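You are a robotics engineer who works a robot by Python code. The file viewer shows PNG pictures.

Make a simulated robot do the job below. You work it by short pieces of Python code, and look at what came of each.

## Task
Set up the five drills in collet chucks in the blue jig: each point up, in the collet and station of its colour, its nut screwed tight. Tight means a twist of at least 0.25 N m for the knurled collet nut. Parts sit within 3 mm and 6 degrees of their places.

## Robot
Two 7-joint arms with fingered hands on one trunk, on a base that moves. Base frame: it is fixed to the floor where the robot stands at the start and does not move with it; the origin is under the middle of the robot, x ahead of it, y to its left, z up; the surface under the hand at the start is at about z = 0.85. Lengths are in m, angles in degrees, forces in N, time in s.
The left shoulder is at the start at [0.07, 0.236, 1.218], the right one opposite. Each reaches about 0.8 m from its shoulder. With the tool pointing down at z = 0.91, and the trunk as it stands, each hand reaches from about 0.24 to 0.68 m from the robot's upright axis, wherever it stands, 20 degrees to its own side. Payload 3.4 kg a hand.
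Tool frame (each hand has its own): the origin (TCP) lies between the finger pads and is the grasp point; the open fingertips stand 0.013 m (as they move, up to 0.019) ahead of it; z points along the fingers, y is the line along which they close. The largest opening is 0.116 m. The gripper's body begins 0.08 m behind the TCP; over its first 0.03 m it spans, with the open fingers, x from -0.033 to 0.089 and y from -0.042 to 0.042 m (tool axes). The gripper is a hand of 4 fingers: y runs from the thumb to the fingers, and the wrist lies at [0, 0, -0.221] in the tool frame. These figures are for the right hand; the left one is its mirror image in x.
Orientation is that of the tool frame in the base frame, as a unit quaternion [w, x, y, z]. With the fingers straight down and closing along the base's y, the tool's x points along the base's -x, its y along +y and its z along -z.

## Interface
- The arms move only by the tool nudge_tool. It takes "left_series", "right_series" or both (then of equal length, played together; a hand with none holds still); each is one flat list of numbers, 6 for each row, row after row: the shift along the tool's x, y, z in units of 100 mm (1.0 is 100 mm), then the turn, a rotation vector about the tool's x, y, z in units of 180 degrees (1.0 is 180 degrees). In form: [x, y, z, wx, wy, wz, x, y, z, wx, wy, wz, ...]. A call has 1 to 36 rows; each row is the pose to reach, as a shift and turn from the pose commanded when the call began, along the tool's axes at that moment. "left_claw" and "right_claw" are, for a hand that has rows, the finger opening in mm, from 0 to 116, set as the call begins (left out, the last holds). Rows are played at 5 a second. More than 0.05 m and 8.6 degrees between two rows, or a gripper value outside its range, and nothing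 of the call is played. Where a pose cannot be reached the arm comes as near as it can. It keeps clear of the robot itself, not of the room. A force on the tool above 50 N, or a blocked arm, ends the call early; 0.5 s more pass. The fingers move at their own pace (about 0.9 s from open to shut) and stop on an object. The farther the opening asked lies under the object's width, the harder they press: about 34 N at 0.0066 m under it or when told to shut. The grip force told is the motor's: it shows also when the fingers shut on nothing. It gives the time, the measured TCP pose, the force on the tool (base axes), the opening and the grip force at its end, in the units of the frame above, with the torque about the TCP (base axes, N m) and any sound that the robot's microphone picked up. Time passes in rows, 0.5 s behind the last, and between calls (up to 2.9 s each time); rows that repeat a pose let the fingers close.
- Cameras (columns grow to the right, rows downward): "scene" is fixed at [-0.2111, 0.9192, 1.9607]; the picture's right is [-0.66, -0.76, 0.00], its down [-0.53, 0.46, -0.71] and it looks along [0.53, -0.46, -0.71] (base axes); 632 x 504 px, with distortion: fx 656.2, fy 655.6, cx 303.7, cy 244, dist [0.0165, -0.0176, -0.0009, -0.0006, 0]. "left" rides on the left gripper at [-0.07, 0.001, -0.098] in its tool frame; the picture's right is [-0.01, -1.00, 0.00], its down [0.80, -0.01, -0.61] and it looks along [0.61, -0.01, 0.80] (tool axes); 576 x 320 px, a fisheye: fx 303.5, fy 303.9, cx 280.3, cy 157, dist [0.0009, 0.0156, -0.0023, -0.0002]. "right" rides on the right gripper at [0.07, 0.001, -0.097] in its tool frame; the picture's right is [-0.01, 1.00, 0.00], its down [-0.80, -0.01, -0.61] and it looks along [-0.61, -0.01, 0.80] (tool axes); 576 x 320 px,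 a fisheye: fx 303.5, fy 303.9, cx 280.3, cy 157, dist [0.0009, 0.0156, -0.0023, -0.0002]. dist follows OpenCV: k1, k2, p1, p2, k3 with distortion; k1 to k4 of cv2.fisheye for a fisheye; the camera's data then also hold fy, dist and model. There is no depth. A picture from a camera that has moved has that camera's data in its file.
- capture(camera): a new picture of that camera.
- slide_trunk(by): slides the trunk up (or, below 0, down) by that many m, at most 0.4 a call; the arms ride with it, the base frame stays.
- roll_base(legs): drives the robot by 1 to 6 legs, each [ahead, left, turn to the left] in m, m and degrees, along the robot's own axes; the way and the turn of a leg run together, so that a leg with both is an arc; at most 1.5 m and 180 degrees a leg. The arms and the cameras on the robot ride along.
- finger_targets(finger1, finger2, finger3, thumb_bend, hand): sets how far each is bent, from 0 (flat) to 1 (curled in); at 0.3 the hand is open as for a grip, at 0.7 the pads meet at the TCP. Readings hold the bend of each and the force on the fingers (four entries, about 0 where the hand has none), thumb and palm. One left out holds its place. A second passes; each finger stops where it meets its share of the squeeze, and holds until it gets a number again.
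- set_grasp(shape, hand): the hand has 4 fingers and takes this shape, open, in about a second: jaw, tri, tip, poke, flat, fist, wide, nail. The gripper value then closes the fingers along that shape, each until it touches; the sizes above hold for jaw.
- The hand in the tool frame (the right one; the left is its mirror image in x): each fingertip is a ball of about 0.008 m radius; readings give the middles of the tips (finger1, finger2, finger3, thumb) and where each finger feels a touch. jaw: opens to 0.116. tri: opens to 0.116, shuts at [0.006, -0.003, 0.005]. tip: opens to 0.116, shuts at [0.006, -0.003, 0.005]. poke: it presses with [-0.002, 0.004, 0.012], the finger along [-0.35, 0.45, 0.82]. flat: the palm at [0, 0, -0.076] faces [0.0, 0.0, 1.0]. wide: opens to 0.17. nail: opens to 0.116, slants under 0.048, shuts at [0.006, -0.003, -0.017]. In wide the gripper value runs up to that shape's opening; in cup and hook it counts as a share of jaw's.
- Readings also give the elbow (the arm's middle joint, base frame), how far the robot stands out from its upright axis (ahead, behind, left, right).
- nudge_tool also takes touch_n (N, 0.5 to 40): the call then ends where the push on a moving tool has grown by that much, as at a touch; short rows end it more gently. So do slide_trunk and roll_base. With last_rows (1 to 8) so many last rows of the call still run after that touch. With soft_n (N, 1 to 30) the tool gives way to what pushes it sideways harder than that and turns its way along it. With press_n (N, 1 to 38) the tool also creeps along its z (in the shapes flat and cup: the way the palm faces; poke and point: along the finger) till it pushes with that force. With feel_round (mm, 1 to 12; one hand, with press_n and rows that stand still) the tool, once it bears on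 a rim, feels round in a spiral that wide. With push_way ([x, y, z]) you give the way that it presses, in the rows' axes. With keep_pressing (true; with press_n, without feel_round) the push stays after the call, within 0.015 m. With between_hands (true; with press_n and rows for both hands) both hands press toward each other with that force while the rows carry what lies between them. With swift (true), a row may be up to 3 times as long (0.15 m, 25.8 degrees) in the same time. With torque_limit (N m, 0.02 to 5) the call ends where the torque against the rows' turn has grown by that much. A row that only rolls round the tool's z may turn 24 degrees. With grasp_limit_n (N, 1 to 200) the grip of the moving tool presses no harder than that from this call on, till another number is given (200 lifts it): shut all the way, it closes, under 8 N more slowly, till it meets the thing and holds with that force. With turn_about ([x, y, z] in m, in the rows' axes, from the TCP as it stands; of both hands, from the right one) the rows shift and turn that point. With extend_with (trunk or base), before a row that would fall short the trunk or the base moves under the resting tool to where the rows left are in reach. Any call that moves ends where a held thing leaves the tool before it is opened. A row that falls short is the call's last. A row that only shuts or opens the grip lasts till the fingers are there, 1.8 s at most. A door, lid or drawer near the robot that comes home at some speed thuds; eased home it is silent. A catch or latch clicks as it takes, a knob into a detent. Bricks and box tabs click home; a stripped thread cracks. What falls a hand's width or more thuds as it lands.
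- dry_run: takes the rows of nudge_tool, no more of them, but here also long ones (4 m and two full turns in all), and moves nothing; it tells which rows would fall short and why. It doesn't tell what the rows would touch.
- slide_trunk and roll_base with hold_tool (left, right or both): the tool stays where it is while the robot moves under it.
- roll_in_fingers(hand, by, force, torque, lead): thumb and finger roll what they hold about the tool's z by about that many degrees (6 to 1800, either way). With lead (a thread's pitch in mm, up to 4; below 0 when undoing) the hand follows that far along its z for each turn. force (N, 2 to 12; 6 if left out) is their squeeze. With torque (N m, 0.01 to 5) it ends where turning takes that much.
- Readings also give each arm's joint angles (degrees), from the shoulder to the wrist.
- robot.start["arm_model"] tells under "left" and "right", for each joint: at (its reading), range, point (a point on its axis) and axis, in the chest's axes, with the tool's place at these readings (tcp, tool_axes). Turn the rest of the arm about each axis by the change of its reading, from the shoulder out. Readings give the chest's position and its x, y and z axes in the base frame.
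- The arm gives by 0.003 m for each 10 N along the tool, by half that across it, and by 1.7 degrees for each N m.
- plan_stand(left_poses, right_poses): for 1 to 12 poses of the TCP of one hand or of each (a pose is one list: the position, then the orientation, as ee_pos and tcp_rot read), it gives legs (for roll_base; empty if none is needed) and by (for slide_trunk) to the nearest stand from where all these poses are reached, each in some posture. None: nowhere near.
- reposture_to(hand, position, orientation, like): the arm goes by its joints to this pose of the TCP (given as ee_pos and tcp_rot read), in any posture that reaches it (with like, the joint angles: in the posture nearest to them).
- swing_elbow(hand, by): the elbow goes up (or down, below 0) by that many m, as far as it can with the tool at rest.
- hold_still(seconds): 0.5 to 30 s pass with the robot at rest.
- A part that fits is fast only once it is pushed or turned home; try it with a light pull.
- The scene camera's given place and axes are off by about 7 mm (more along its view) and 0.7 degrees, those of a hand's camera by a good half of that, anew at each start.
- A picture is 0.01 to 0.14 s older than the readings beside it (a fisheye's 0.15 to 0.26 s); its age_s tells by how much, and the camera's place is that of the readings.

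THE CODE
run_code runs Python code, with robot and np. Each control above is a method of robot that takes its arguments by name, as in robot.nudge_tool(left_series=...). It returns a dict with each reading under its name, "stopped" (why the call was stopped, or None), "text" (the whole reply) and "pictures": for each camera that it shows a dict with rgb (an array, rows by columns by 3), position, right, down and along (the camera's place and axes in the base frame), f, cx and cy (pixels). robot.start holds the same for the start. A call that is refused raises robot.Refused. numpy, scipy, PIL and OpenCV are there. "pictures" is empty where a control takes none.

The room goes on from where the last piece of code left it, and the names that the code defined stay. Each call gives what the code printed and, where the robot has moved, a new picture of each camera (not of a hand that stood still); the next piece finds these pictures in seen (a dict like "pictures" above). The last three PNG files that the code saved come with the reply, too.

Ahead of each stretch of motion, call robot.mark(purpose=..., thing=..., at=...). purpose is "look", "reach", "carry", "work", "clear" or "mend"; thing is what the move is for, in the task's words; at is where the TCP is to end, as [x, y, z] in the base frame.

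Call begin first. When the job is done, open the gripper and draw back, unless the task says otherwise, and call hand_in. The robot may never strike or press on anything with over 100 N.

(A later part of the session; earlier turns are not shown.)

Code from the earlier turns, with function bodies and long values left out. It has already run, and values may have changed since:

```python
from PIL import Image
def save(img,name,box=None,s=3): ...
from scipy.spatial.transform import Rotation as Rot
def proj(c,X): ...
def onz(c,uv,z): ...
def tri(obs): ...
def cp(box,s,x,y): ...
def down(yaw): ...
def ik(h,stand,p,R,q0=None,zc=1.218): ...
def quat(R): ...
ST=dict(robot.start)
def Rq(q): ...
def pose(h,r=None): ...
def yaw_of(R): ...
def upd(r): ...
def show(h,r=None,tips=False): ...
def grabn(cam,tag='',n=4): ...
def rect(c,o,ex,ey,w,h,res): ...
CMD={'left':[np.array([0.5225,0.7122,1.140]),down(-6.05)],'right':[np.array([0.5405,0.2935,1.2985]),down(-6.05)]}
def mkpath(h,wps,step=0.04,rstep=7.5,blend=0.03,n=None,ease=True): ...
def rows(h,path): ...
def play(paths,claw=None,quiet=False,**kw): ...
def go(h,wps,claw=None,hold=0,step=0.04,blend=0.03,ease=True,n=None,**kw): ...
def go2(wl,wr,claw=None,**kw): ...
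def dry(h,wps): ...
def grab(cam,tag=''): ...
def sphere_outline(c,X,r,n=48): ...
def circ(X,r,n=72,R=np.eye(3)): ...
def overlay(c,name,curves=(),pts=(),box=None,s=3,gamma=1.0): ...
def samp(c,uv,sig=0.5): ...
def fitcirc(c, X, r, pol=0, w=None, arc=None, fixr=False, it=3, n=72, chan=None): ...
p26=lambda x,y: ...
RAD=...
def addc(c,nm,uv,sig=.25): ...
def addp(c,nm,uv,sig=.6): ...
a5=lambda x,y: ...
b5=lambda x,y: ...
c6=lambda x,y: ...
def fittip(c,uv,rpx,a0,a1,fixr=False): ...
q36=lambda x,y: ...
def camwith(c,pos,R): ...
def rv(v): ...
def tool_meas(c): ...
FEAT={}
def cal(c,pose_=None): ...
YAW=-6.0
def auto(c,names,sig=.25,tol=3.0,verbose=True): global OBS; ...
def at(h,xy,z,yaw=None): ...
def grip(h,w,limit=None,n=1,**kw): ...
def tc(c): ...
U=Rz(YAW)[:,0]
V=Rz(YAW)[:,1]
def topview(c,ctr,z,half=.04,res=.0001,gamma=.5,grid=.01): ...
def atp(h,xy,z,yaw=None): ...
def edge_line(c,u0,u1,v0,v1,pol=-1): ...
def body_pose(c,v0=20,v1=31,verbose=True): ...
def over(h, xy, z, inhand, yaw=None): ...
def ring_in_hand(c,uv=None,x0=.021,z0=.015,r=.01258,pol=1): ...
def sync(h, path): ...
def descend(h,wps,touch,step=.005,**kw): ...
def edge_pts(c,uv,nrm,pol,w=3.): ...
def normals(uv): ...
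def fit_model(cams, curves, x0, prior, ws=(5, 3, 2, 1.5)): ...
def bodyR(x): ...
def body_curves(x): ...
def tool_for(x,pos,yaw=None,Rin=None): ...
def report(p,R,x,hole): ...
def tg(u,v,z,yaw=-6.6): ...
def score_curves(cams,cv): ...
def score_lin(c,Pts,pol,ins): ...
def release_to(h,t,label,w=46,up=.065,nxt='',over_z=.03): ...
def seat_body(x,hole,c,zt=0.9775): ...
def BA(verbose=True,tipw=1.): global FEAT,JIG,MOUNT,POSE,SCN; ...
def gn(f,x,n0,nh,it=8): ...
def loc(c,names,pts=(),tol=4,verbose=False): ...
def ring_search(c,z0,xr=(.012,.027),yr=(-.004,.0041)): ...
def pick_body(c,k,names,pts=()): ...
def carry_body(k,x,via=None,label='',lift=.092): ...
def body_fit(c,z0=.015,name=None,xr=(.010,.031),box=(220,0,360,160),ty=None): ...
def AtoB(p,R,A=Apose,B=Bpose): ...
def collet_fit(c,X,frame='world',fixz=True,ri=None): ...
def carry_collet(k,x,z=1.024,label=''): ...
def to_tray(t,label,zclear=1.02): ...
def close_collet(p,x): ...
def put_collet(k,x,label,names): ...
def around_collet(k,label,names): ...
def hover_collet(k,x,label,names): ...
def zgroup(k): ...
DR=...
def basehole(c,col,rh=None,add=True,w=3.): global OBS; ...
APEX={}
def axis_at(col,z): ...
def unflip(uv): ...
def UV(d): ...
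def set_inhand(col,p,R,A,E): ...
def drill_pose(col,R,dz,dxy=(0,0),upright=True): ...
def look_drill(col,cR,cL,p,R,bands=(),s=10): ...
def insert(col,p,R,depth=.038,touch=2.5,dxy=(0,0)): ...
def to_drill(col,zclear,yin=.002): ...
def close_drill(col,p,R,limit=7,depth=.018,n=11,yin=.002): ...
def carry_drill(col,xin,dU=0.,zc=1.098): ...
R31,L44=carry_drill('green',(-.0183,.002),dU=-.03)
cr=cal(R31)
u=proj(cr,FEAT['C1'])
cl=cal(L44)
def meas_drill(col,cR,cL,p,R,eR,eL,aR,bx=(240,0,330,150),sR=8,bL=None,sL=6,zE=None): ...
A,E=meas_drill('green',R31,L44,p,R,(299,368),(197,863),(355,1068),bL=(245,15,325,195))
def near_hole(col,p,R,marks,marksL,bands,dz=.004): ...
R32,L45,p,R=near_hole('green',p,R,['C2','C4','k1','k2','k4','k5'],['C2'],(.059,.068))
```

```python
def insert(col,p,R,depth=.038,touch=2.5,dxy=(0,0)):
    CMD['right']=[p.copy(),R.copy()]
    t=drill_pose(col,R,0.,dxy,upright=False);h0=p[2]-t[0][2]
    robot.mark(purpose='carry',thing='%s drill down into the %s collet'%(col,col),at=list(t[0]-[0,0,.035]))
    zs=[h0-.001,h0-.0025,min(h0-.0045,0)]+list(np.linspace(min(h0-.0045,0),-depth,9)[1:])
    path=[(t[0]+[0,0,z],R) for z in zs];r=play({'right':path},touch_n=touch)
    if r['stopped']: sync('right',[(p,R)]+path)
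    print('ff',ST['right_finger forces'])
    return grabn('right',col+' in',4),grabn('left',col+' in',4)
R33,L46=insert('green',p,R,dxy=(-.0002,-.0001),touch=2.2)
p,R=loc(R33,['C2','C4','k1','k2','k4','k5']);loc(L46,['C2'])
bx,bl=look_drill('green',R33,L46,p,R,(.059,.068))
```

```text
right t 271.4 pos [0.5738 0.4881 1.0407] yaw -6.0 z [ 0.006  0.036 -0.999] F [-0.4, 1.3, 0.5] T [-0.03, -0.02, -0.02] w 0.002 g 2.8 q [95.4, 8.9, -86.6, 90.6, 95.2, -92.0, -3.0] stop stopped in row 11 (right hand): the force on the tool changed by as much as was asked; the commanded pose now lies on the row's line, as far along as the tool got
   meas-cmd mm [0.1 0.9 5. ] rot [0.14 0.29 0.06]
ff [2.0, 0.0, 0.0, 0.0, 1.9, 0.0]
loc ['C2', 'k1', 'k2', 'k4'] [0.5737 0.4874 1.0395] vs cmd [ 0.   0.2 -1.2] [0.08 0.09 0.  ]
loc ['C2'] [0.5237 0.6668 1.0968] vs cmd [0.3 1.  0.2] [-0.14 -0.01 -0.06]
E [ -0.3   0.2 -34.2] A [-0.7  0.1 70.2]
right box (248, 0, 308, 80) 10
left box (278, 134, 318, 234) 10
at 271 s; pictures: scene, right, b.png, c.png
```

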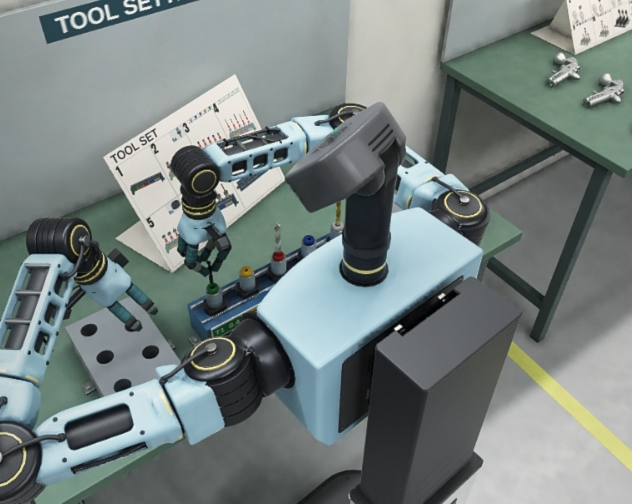

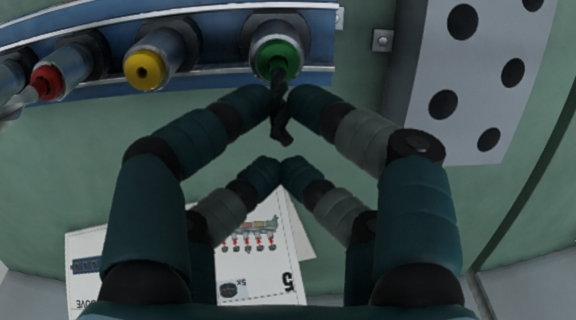

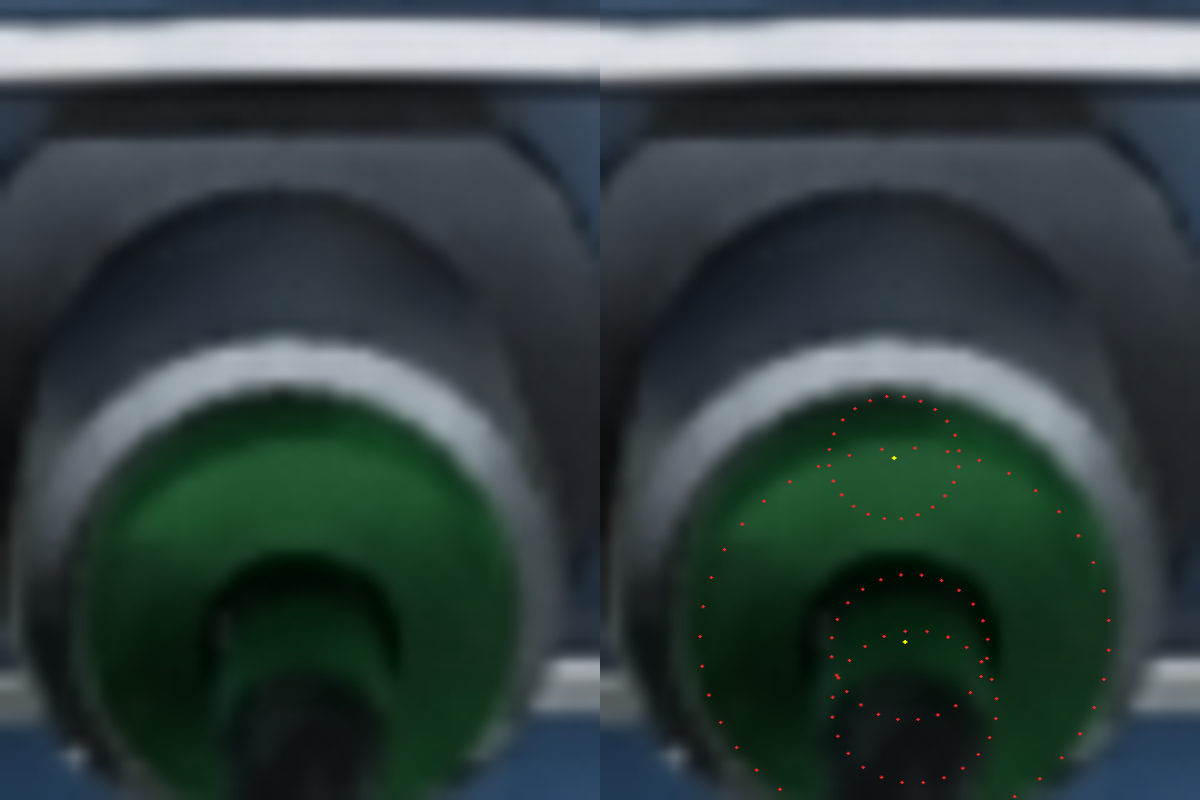

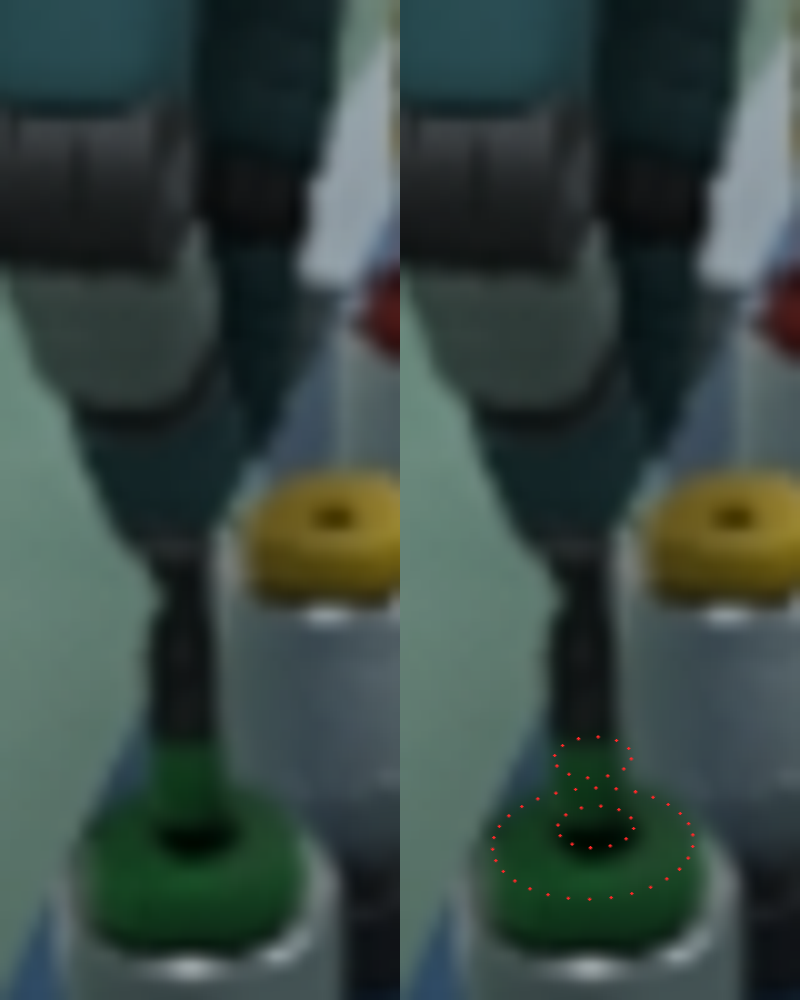

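```python
CMD['right']=[p.copy(),R.copy()];DR['green']['set']=True
R34,p,R=to_drill('blue',1.095,yin=.001)
L47=grabn('left','green set',6);loc(L47,['C2']);cl=cal(L47)
bL=(255,25,335,195)
im=overlay(L47,None,pts=[proj(cl,FEAT['C%d'%DR[c]['st']]+[0,0,APEX[c][2]-.855-dp]) for c in('green','red','white') for dp in(.030,.035)],box=(576-bL[2],320-bL[3],576-bL[0],320-bL[1]),s=8)
Image.fromarray(im[::-1,::-1].copy()).save('c.png')
```

```text
right t 278.0 pos [ 0.5845 -0.0254  0.9331] yaw -5.8 z [-0.004  0.004 -1.   ] F [0.7, -0.2, -0.4] T [0.0, 0.0, -0.03] w 0.0218 g 0.1 q [76.6, 81.3, -84.8, 95.1, 87.5, -82.1, -71.3] stop None
   meas-cmd mm [ 0.8  1.8 -1.4] rot [0.24 0.22 0.16]
loc [] [ 0.5843 -0.0256  0.9329] vs cmd [ 0.6  1.6 -1.6] [0.21 0.08 0.07]
loc ['C2'] [0.523  0.6654 1.0965] vs cmd [-0.4 -0.4 -0.2] [-0.14 -0.08  0.04]
at 278 s; pictures: scene, right, b.png, c.png
```

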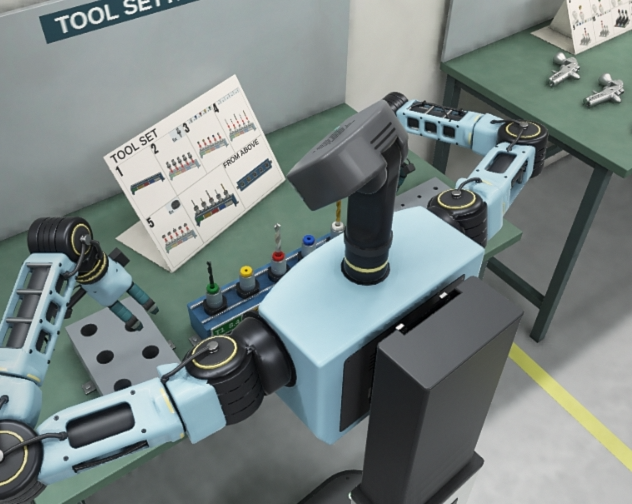

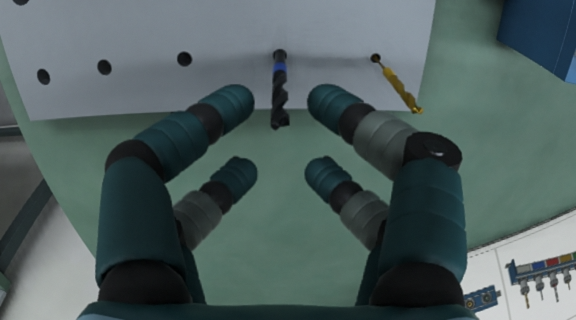

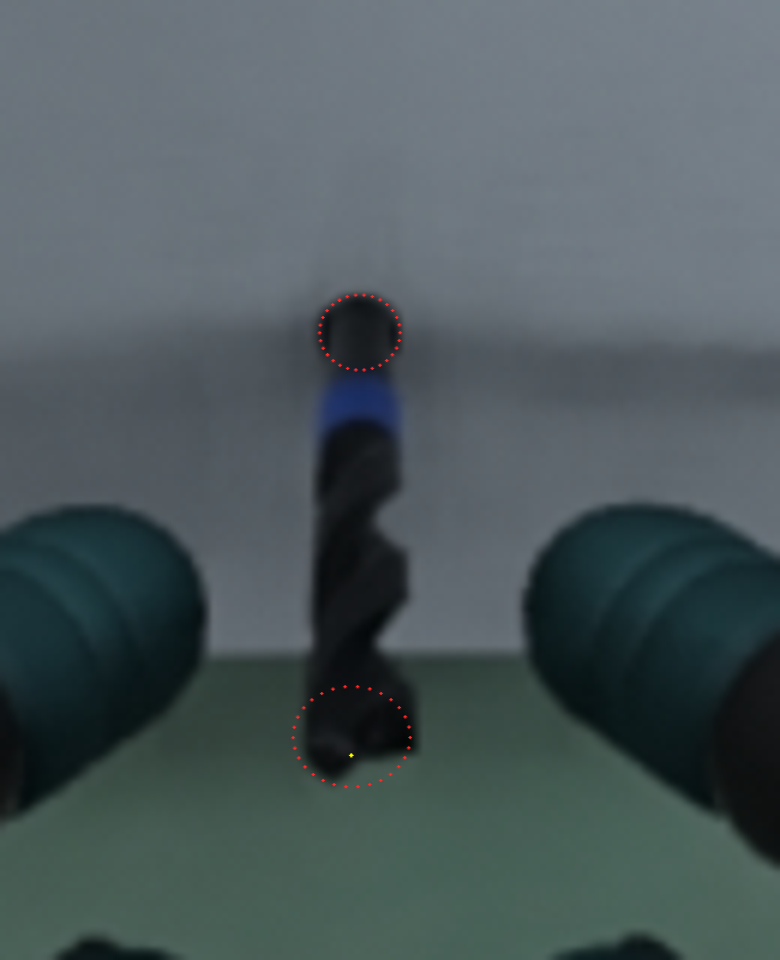

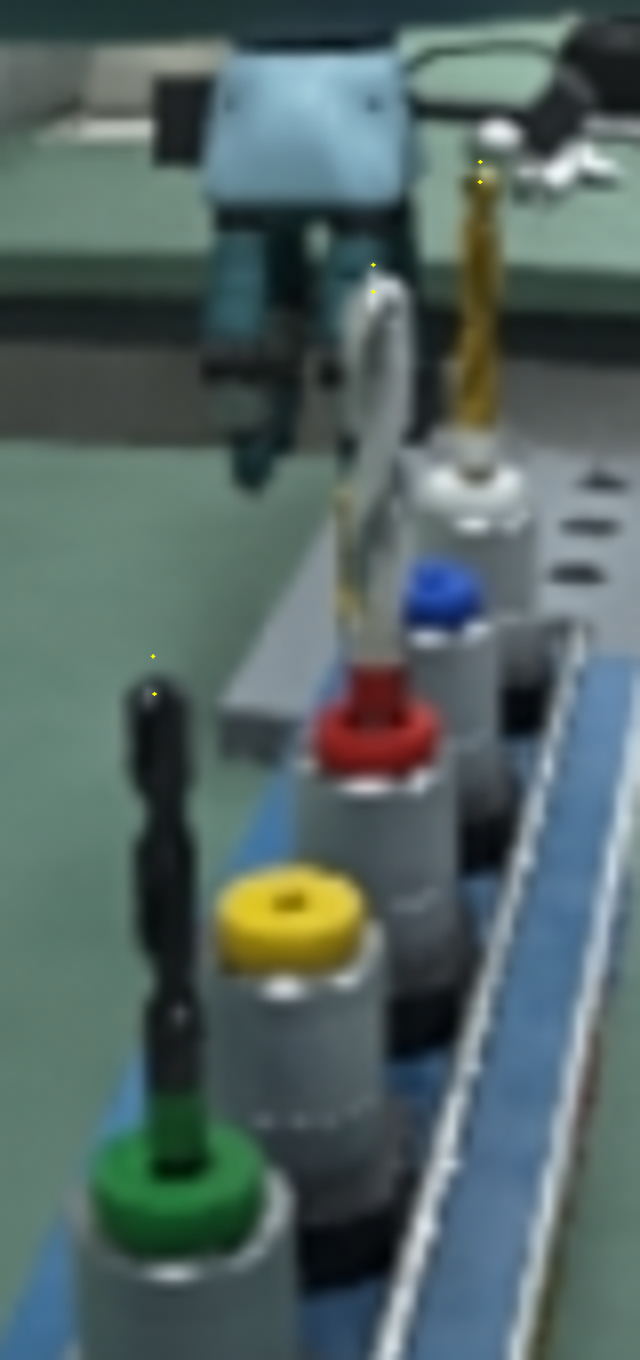

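```python
R35,p,R=close_drill('blue',p,R,yin=.0003)
```

```text
trim [-0.5643 -0.7472 -0.4253]
right t 280.3 pos [ 0.5829 -0.0269  0.9323] yaw -5.8 z [-0.004  0.004 -1.   ] F [-0.2, 0.0, 1.0] T [0.01, 0.0, 0.01] w 0.0026 g 6.9 q [76.5, 81.5, -84.8, 95.0, 87.6, -82.0, -71.5] stop None
   tips [[0.0187, 0.0092, 0.0034], [-0.0185, 0.0063, 0.0038], [-0.0188, -0.006, 0.004], [0.0178, -0.0084, 0.0037]] ff [6.3, 0.0, 0.1, 0.1, 6.3, 0.1] bend [0.69, 0.71, 0.71, 0.69]
[[0.0183, 0.0048, 0.0046], None, None, [0.0176, -0.0037, 0.004]]
loc [] [ 0.5838 -0.0265  0.9327] vs cmd [ 0.1 -0.1  0.2] [0.23 0.08 0.06]
in hand [-0.0188  0.0004  0.0137]
at 280 s; pictures: scene, right, b.png
```

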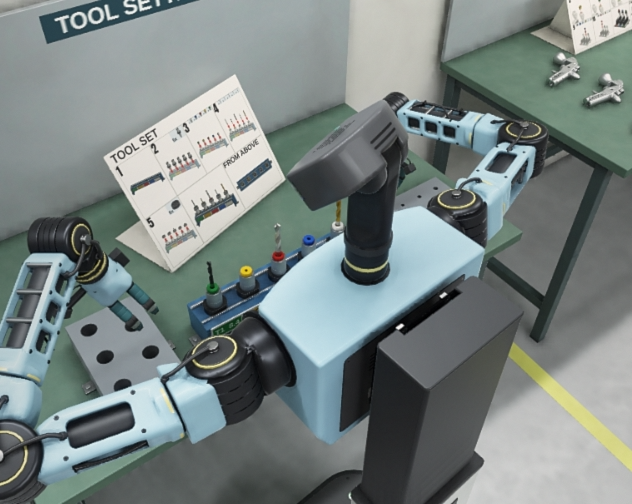

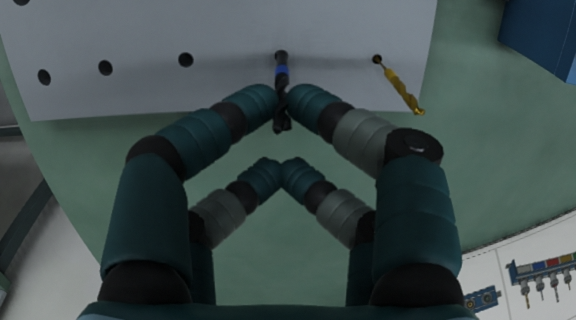

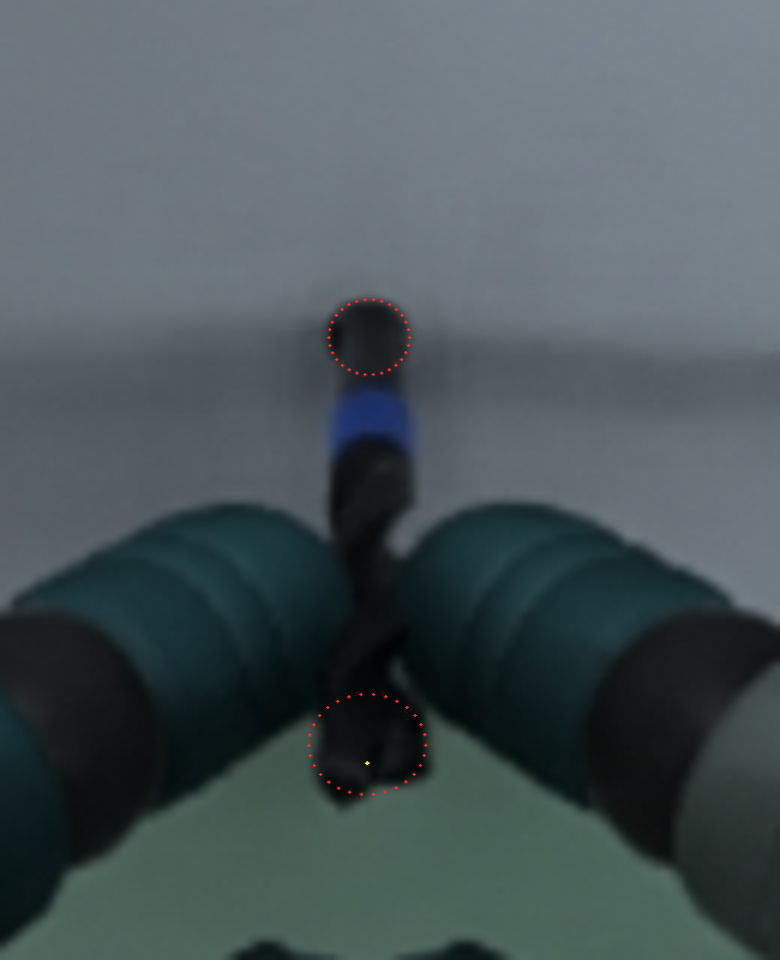

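```python
CMD['right'][0]=p.copy()
R36,L48=carry_drill('blue',(-.0188,.0008),dU=-.028,zc=1.092)
p,R=loc(R36,['C2','t_red','t_yel','t_wh','t_bl','t_gr','k1','k2','k4'],verbose=True);loc(L48,['C2'])
cr=cal(R36);u=proj(cr,FEAT['C4']);print(u)
save(R36['rgb'],'b.png',(240,0,330,150),8)
cl=cal(L48);print(unflip(proj(cl,FEAT['C4'])))
save(L48['rgb'][::-1,::-1].copy(),'c.png',(285,30,335,130),12)
```

```text
red min dist mm 80
white min dist mm 28
green min dist mm 236
lowest end over the jig 0.9946999999999999 22
right t 284.9 pos [0.5522 0.255  1.0739] yaw -6.0 z [-0.006  0.    -1.   ] F [-0.5, 0.0, -0.2] T [0.01, 0.0, 0.02] w 0.0015 g 3.1 q [96.0, 53.5, -80.1, 118.5, 100.5, -101.1, -18.8] stop None
   meas-cmd mm [0.1 1.4 1.5] rot [0.02 0.34 0.04]
right t 284.9 pos [0.5522 0.255  1.0739] yaw -6.0 z [-0.006  0.    -1.   ] F [-0.5, 0.0, -0.2] T [0.01, 0.0, 0.02] w 0.0015 g 3.1 q [96.0, 53.5, -80.1, 118.5, 100.5, -101.1, -18.8] stop None
   tips [[0.019, 0.0101, 0.0055], [-0.0185, 0.0063, 0.0038], [-0.0187, -0.0063, 0.0042], [0.0178, -0.0084, 0.0037]] ff [2.8, 0.1, 0.0, 0.1, 2.9, 0.0] bend [0.69, 0.71, 0.71, 0.69]
[[0.0169, 0.0038, 0.0053], None, None, [0.0167, -0.0036, 0.0046]]
   C2 d mm [ 0.1 -0.1] r 2.67 mad 0.09 n 72
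   t_red d mm [-0.1  0.1] r 11.00 mad 0.05 n 72
   t_yel d mm [-0.1 -0.1] r 10.99 mad 0.05 n 72
   t_wh d mm [-0.1 -0.1] r 10.90 mad 0.07 n 72
skip t_gr (0.048161787618013645, 27, np.float64(0.010818254499505606))
   k1 d mm [0.3 0.7] r 15.99 mad 0.06 n 45
loc ['C2', 't_red', 't_yel', 't_wh', 'k1'] [0.5523 0.2545 1.075 ] vs cmd [0.2 1.  2.5] [-0.01  0.23  0.02]
loc ['C2'] [0.5233 0.6651 1.0964] vs cmd [-0.1 -0.7 -0.3] [-0.12 -0.09 -0.02]
[280.063   43.3669]
[308.1671  97.5048]
at 285 s; pictures: scene, right, b.png, c.png
```

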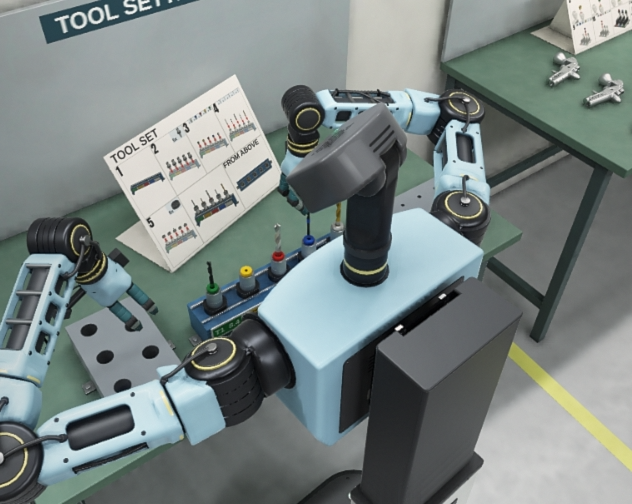

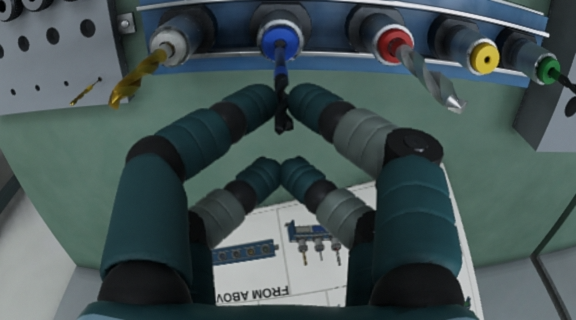

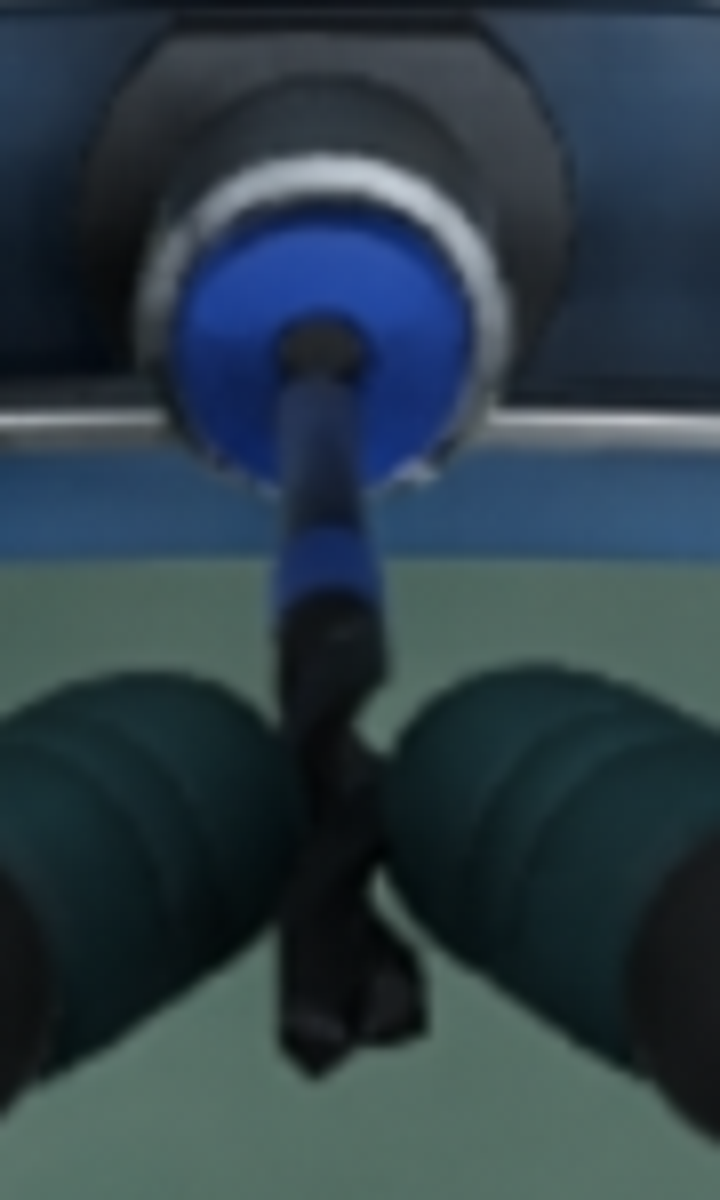

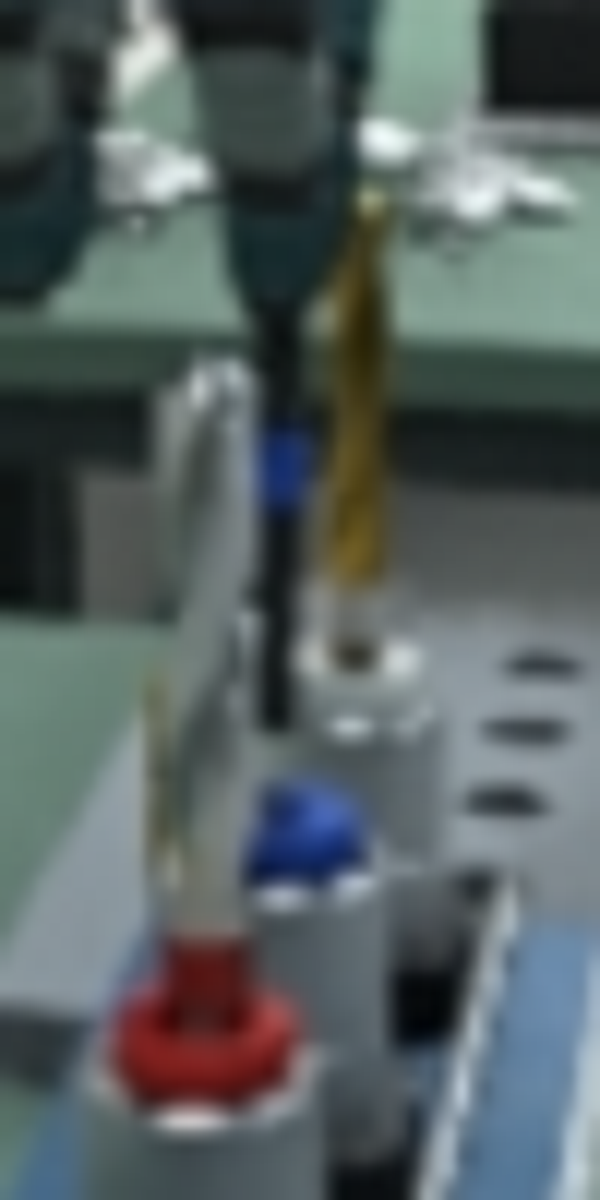

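```python
A,E=meas_drill('blue',R36,L48,p,R,(318,414),(275,724),(350,1042),bL=(285,30,335,130),sL=12)
set_inhand('blue',p,R,A,E);print(DR['blue'])
bx,bl=look_drill('blue',R36,L48,p,R,(.046,.055))
```

```text
hole [ 0.93 -0.18  0.  ] 0.004499743833676349 0.07587125207517362 [322.3101 361.8282]
left hole pred [284.0048 816.0579]
E [ 1.31 -0.4  14.04] [array([-0.1, -0. ]), array([0. , 0.3])] z at pick 0.8566077407706054
A [  1.43   1.45 103.95] L 0.08992747722002604
{'k': 'b', 'r': 0.0034, 'st': 4, 'zpick': np.float64(0.9327392632764053), 'A': array([ 0.0175,  0.0013, -0.0137]), 'E': array([ 0.0173, -0.0005,  0.0762])}
E [ 1.3 -0.4 14. ] A [  1.4   1.5 103.9]
right box (250, 0, 310, 80) 10
left box (246, 206, 286, 306) 10
at 285 s; pictures: b.png, c.png
```

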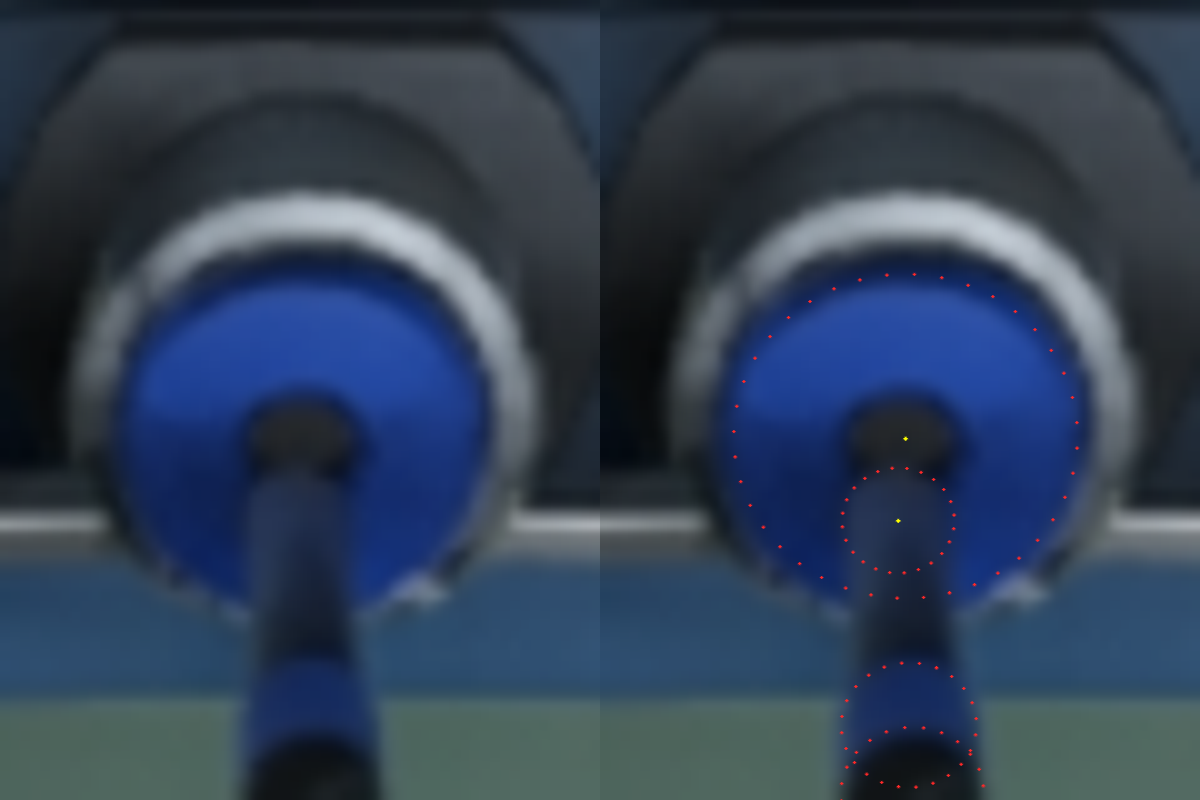

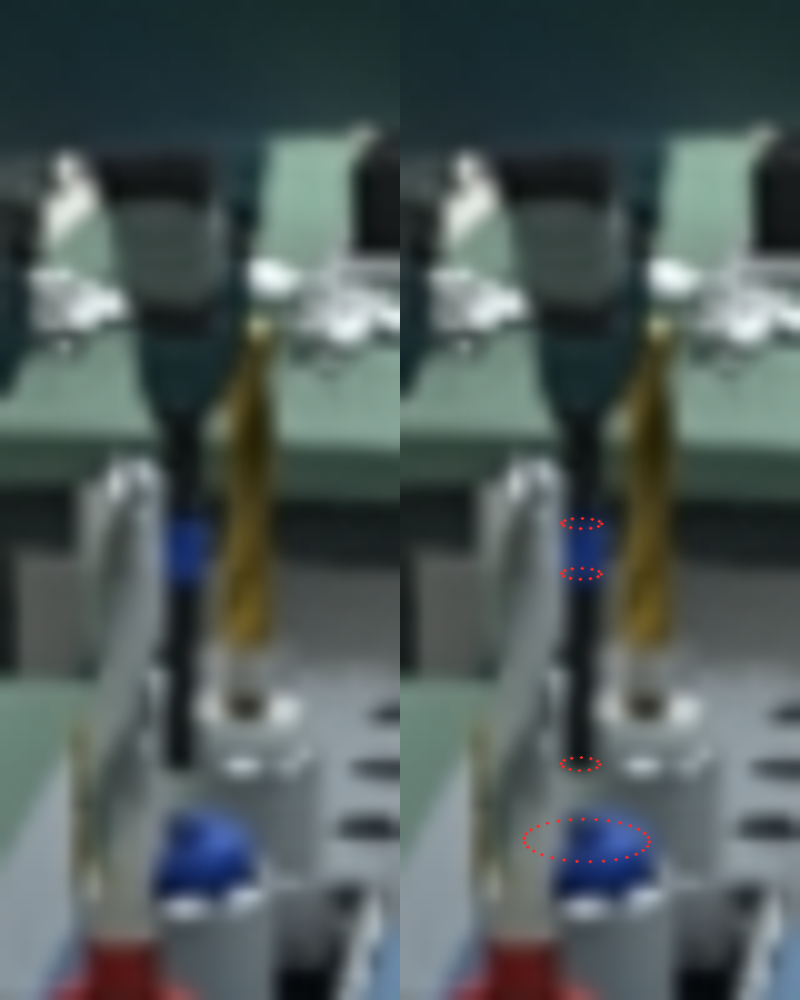

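```python
FEAT['C4']=FEAT['C4']+.0005*U-.0002*V+[0,0,.0008]
R37,L49,p,R=near_hole('blue',p,R,['C2','t_red','t_yel','t_wh','t_bl','t_gr','k1'],['C2'],(.046,.055),dz=.0035)
```

```text
[-0.9122 -1.3664 -9.719 ] [ 1.1677 -0.1995 -0.    ]
right t 286.2 pos [0.5513 0.2529 1.0637] yaw -6.1 z [-0.003  0.02  -1.   ] F [0.2, 0.6, -0.7] T [0.0, -0.01, 0.04] w 0.0019 g 3.2 q [94.5, 55.1, -80.3, 119.6, 99.6, -99.3, -19.5] stop None
   meas-cmd mm [ 0.  -0.4 -1.6] rot [-0.    0.14 -0.1 ]
ff [2.9, 0.1, 0.0, 0.0, 2.9, 0.0]
loc ['C2', 't_red', 't_yel', 't_wh', 'k1'] [0.551  0.2523 1.0647] vs cmd [-0.3 -1.  -0.5] [-0.08  0.12 -0.02]
loc ['C2'] [0.5233 0.665  1.0964] vs cmd [-0.1 -0.8 -0.3] [-0.11 -0.09 -0.02]
E [-0.3 -1.1  3. ] A [-0.2 -1.  92.9]
right box (251, 0, 311, 80) 10
left box (247, 206, 287, 306) 10
at 286 s; pictures: scene, right, b.png, c.png
```

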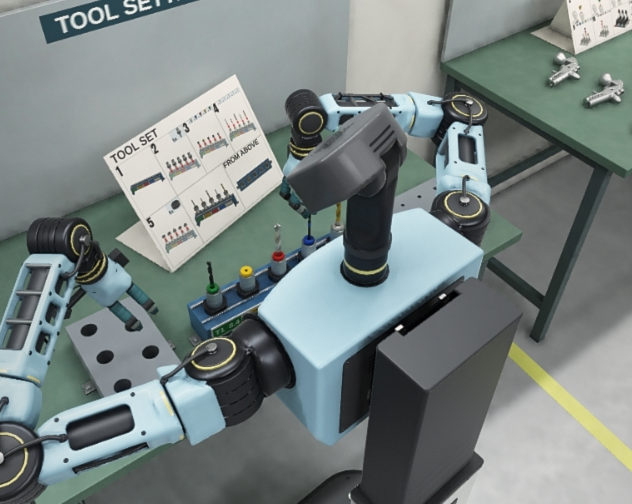

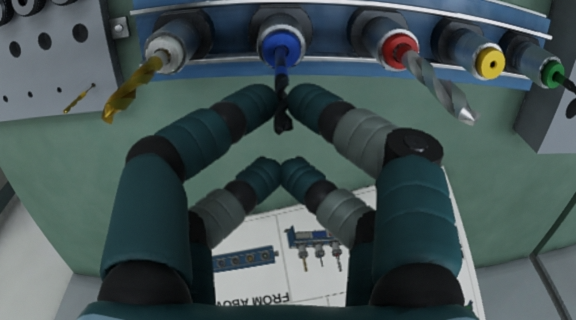

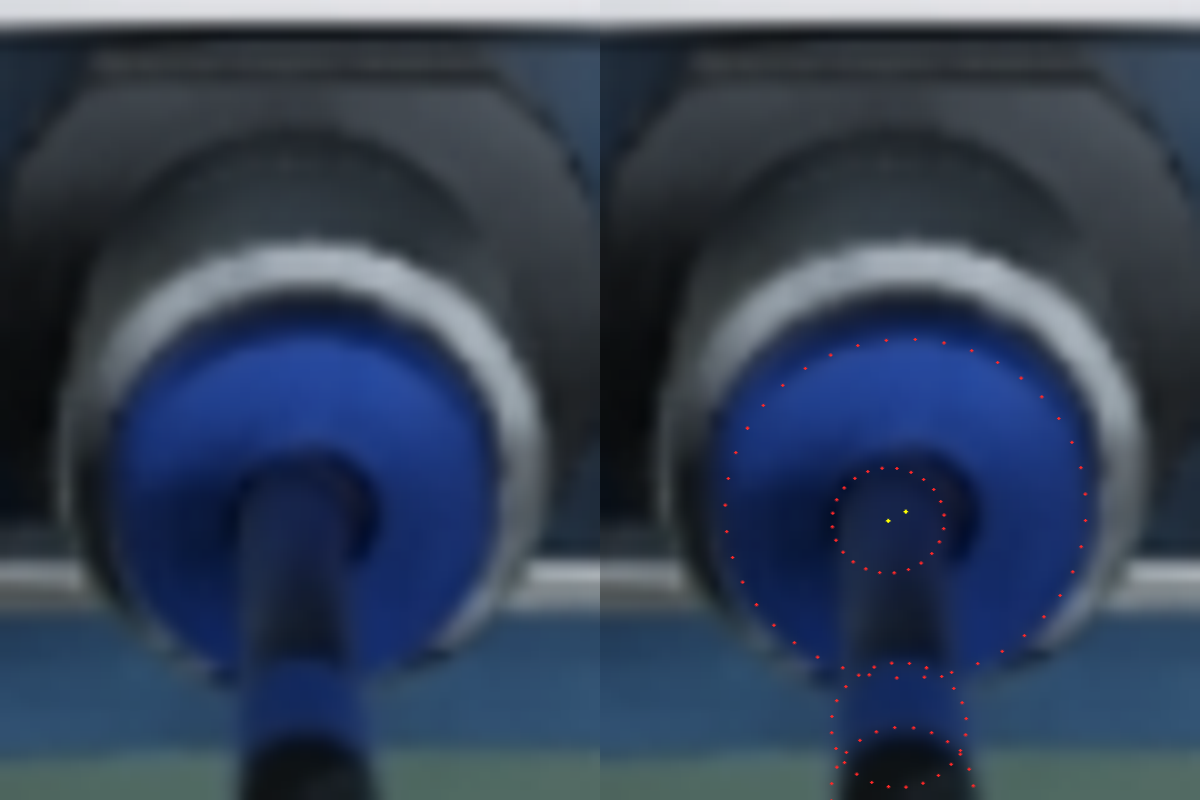

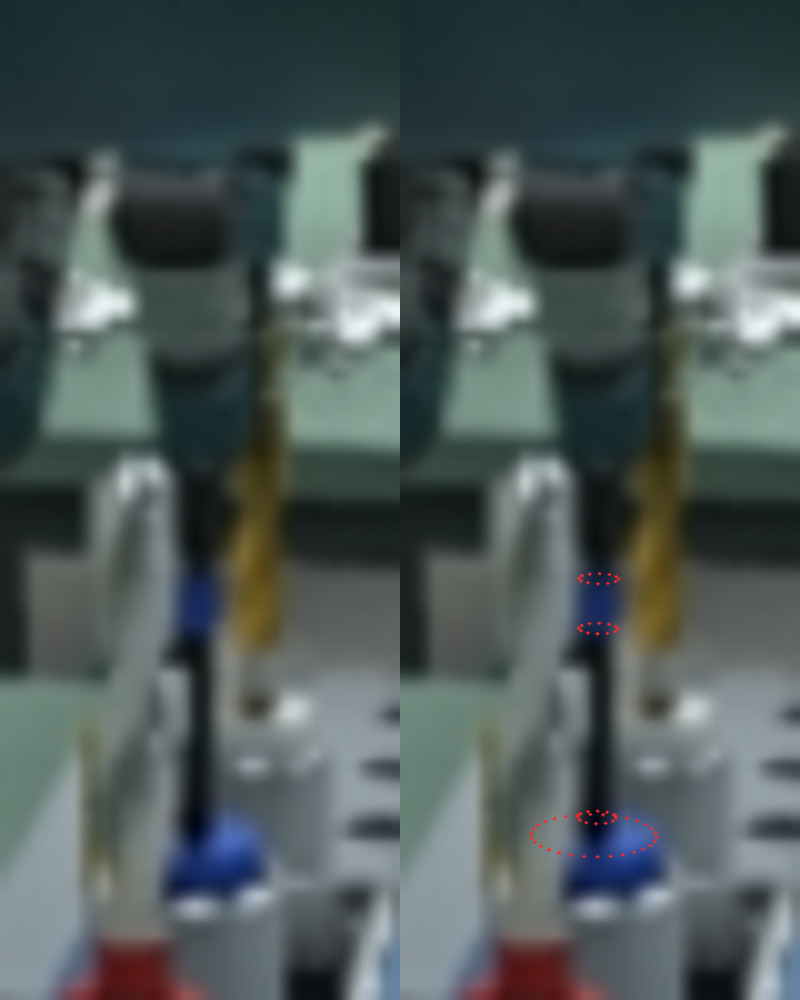

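```python
R38,L50=insert('blue',p,R,dxy=(0,-.0001),touch=2.2,depth=.037)
p,R=loc(R38,['C2','t_red','t_yel','t_wh','t_bl','t_gr','k1']);loc(L50,['C2'])
bx,bl=look_drill('blue',R38,L50,p,R,(.046,.055))
```

```text
right t 289.2 pos [0.5505 0.2534 1.0292] yaw -6.0 z [-0.007  0.022 -1.   ] F [0.1, 0.9, -0.2] T [0.0, -0.02, 0.0] w 0.0018 g 4.3 q [90.4, 55.7, -82.5, 120.9, 94.9, -95.6, -19.7] stop stopped in row 11 (right hand): the force on the tool changed by as much as was asked; the commanded pose now lies on the row's line, as far along as the tool got
   meas-cmd mm [-0.9  0.2  4.5] rot [0.2  0.24 0.04]
ff [3.1, 0.1, 0.0, 0.0, 3.1, 0.0]
loc ['C2', 't_red', 't_yel'] [0.5519 0.2535 1.0283] vs cmd [ 0.5  0.2 -0.9] [-0.06  0.16 -0.02]
loc ['C2'] [0.5236 0.6649 1.0962] vs cmd [ 0.2 -0.9 -0.4] [-0.11 -0.07 -0.03]
E [  0.3   0.1 -33.4] A [ 0.7  0.4 56.5]
right box (249, 0, 309, 80) 10
left box (247, 207, 287, 307) 10
at 289 s; pictures: scene, right, b.png, c.png
```

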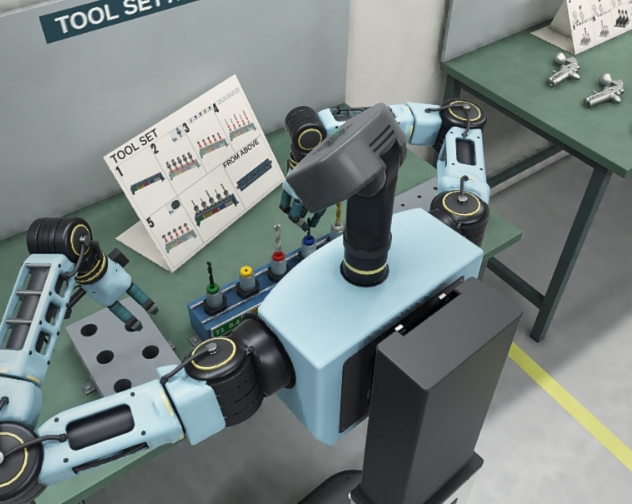

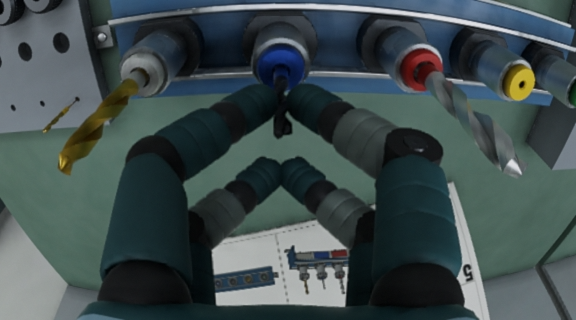

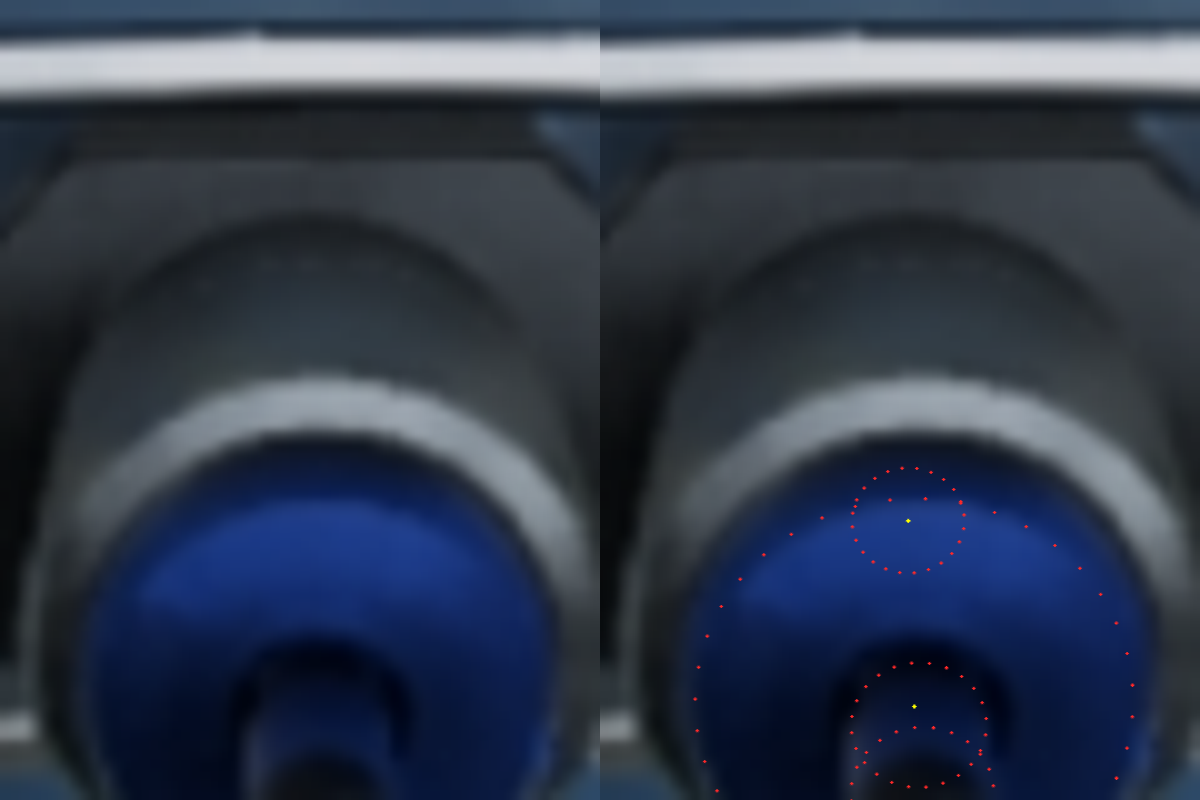

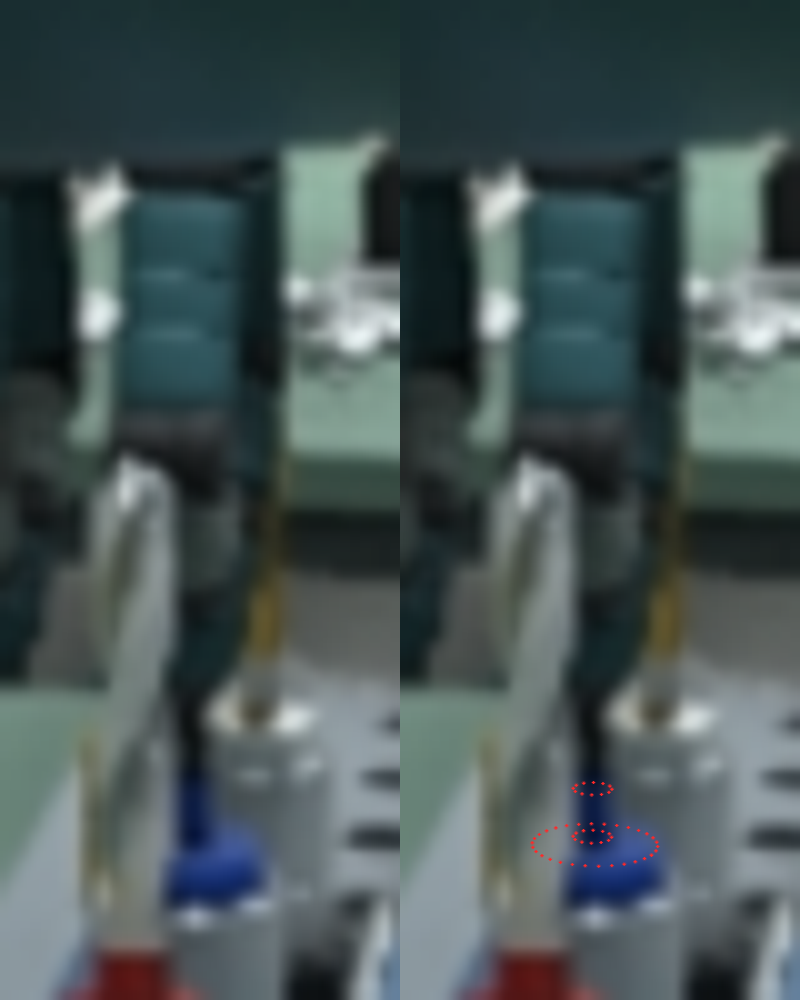

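```python
CMD['right']=[p.copy(),R.copy()];DR['blue']['set']=True
R39,p,R=to_drill('yellow',1.088,yin=.001)
```

```text
right t 293.4 pos [0.5898 0.0299 0.9215] yaw -5.7 z [ 0.004  0.008 -1.   ] F [1.0, 0.7, 0.4] T [0.02, -0.02, -0.03] w 0.019 g 0.1 q [77.6, 78.0, -87.4, 101.4, 85.9, -80.8, -61.6] stop None
   meas-cmd mm [ 0.3  0.9 -1.5] rot [ 0.45 -0.25  0.27]
loc [] [0.5892 0.029  0.923 ] vs cmd [-0.4 -0.   0. ] [ 0.47 -0.39  0.14]
at 293 s; pictures: scene, right, b.png
```

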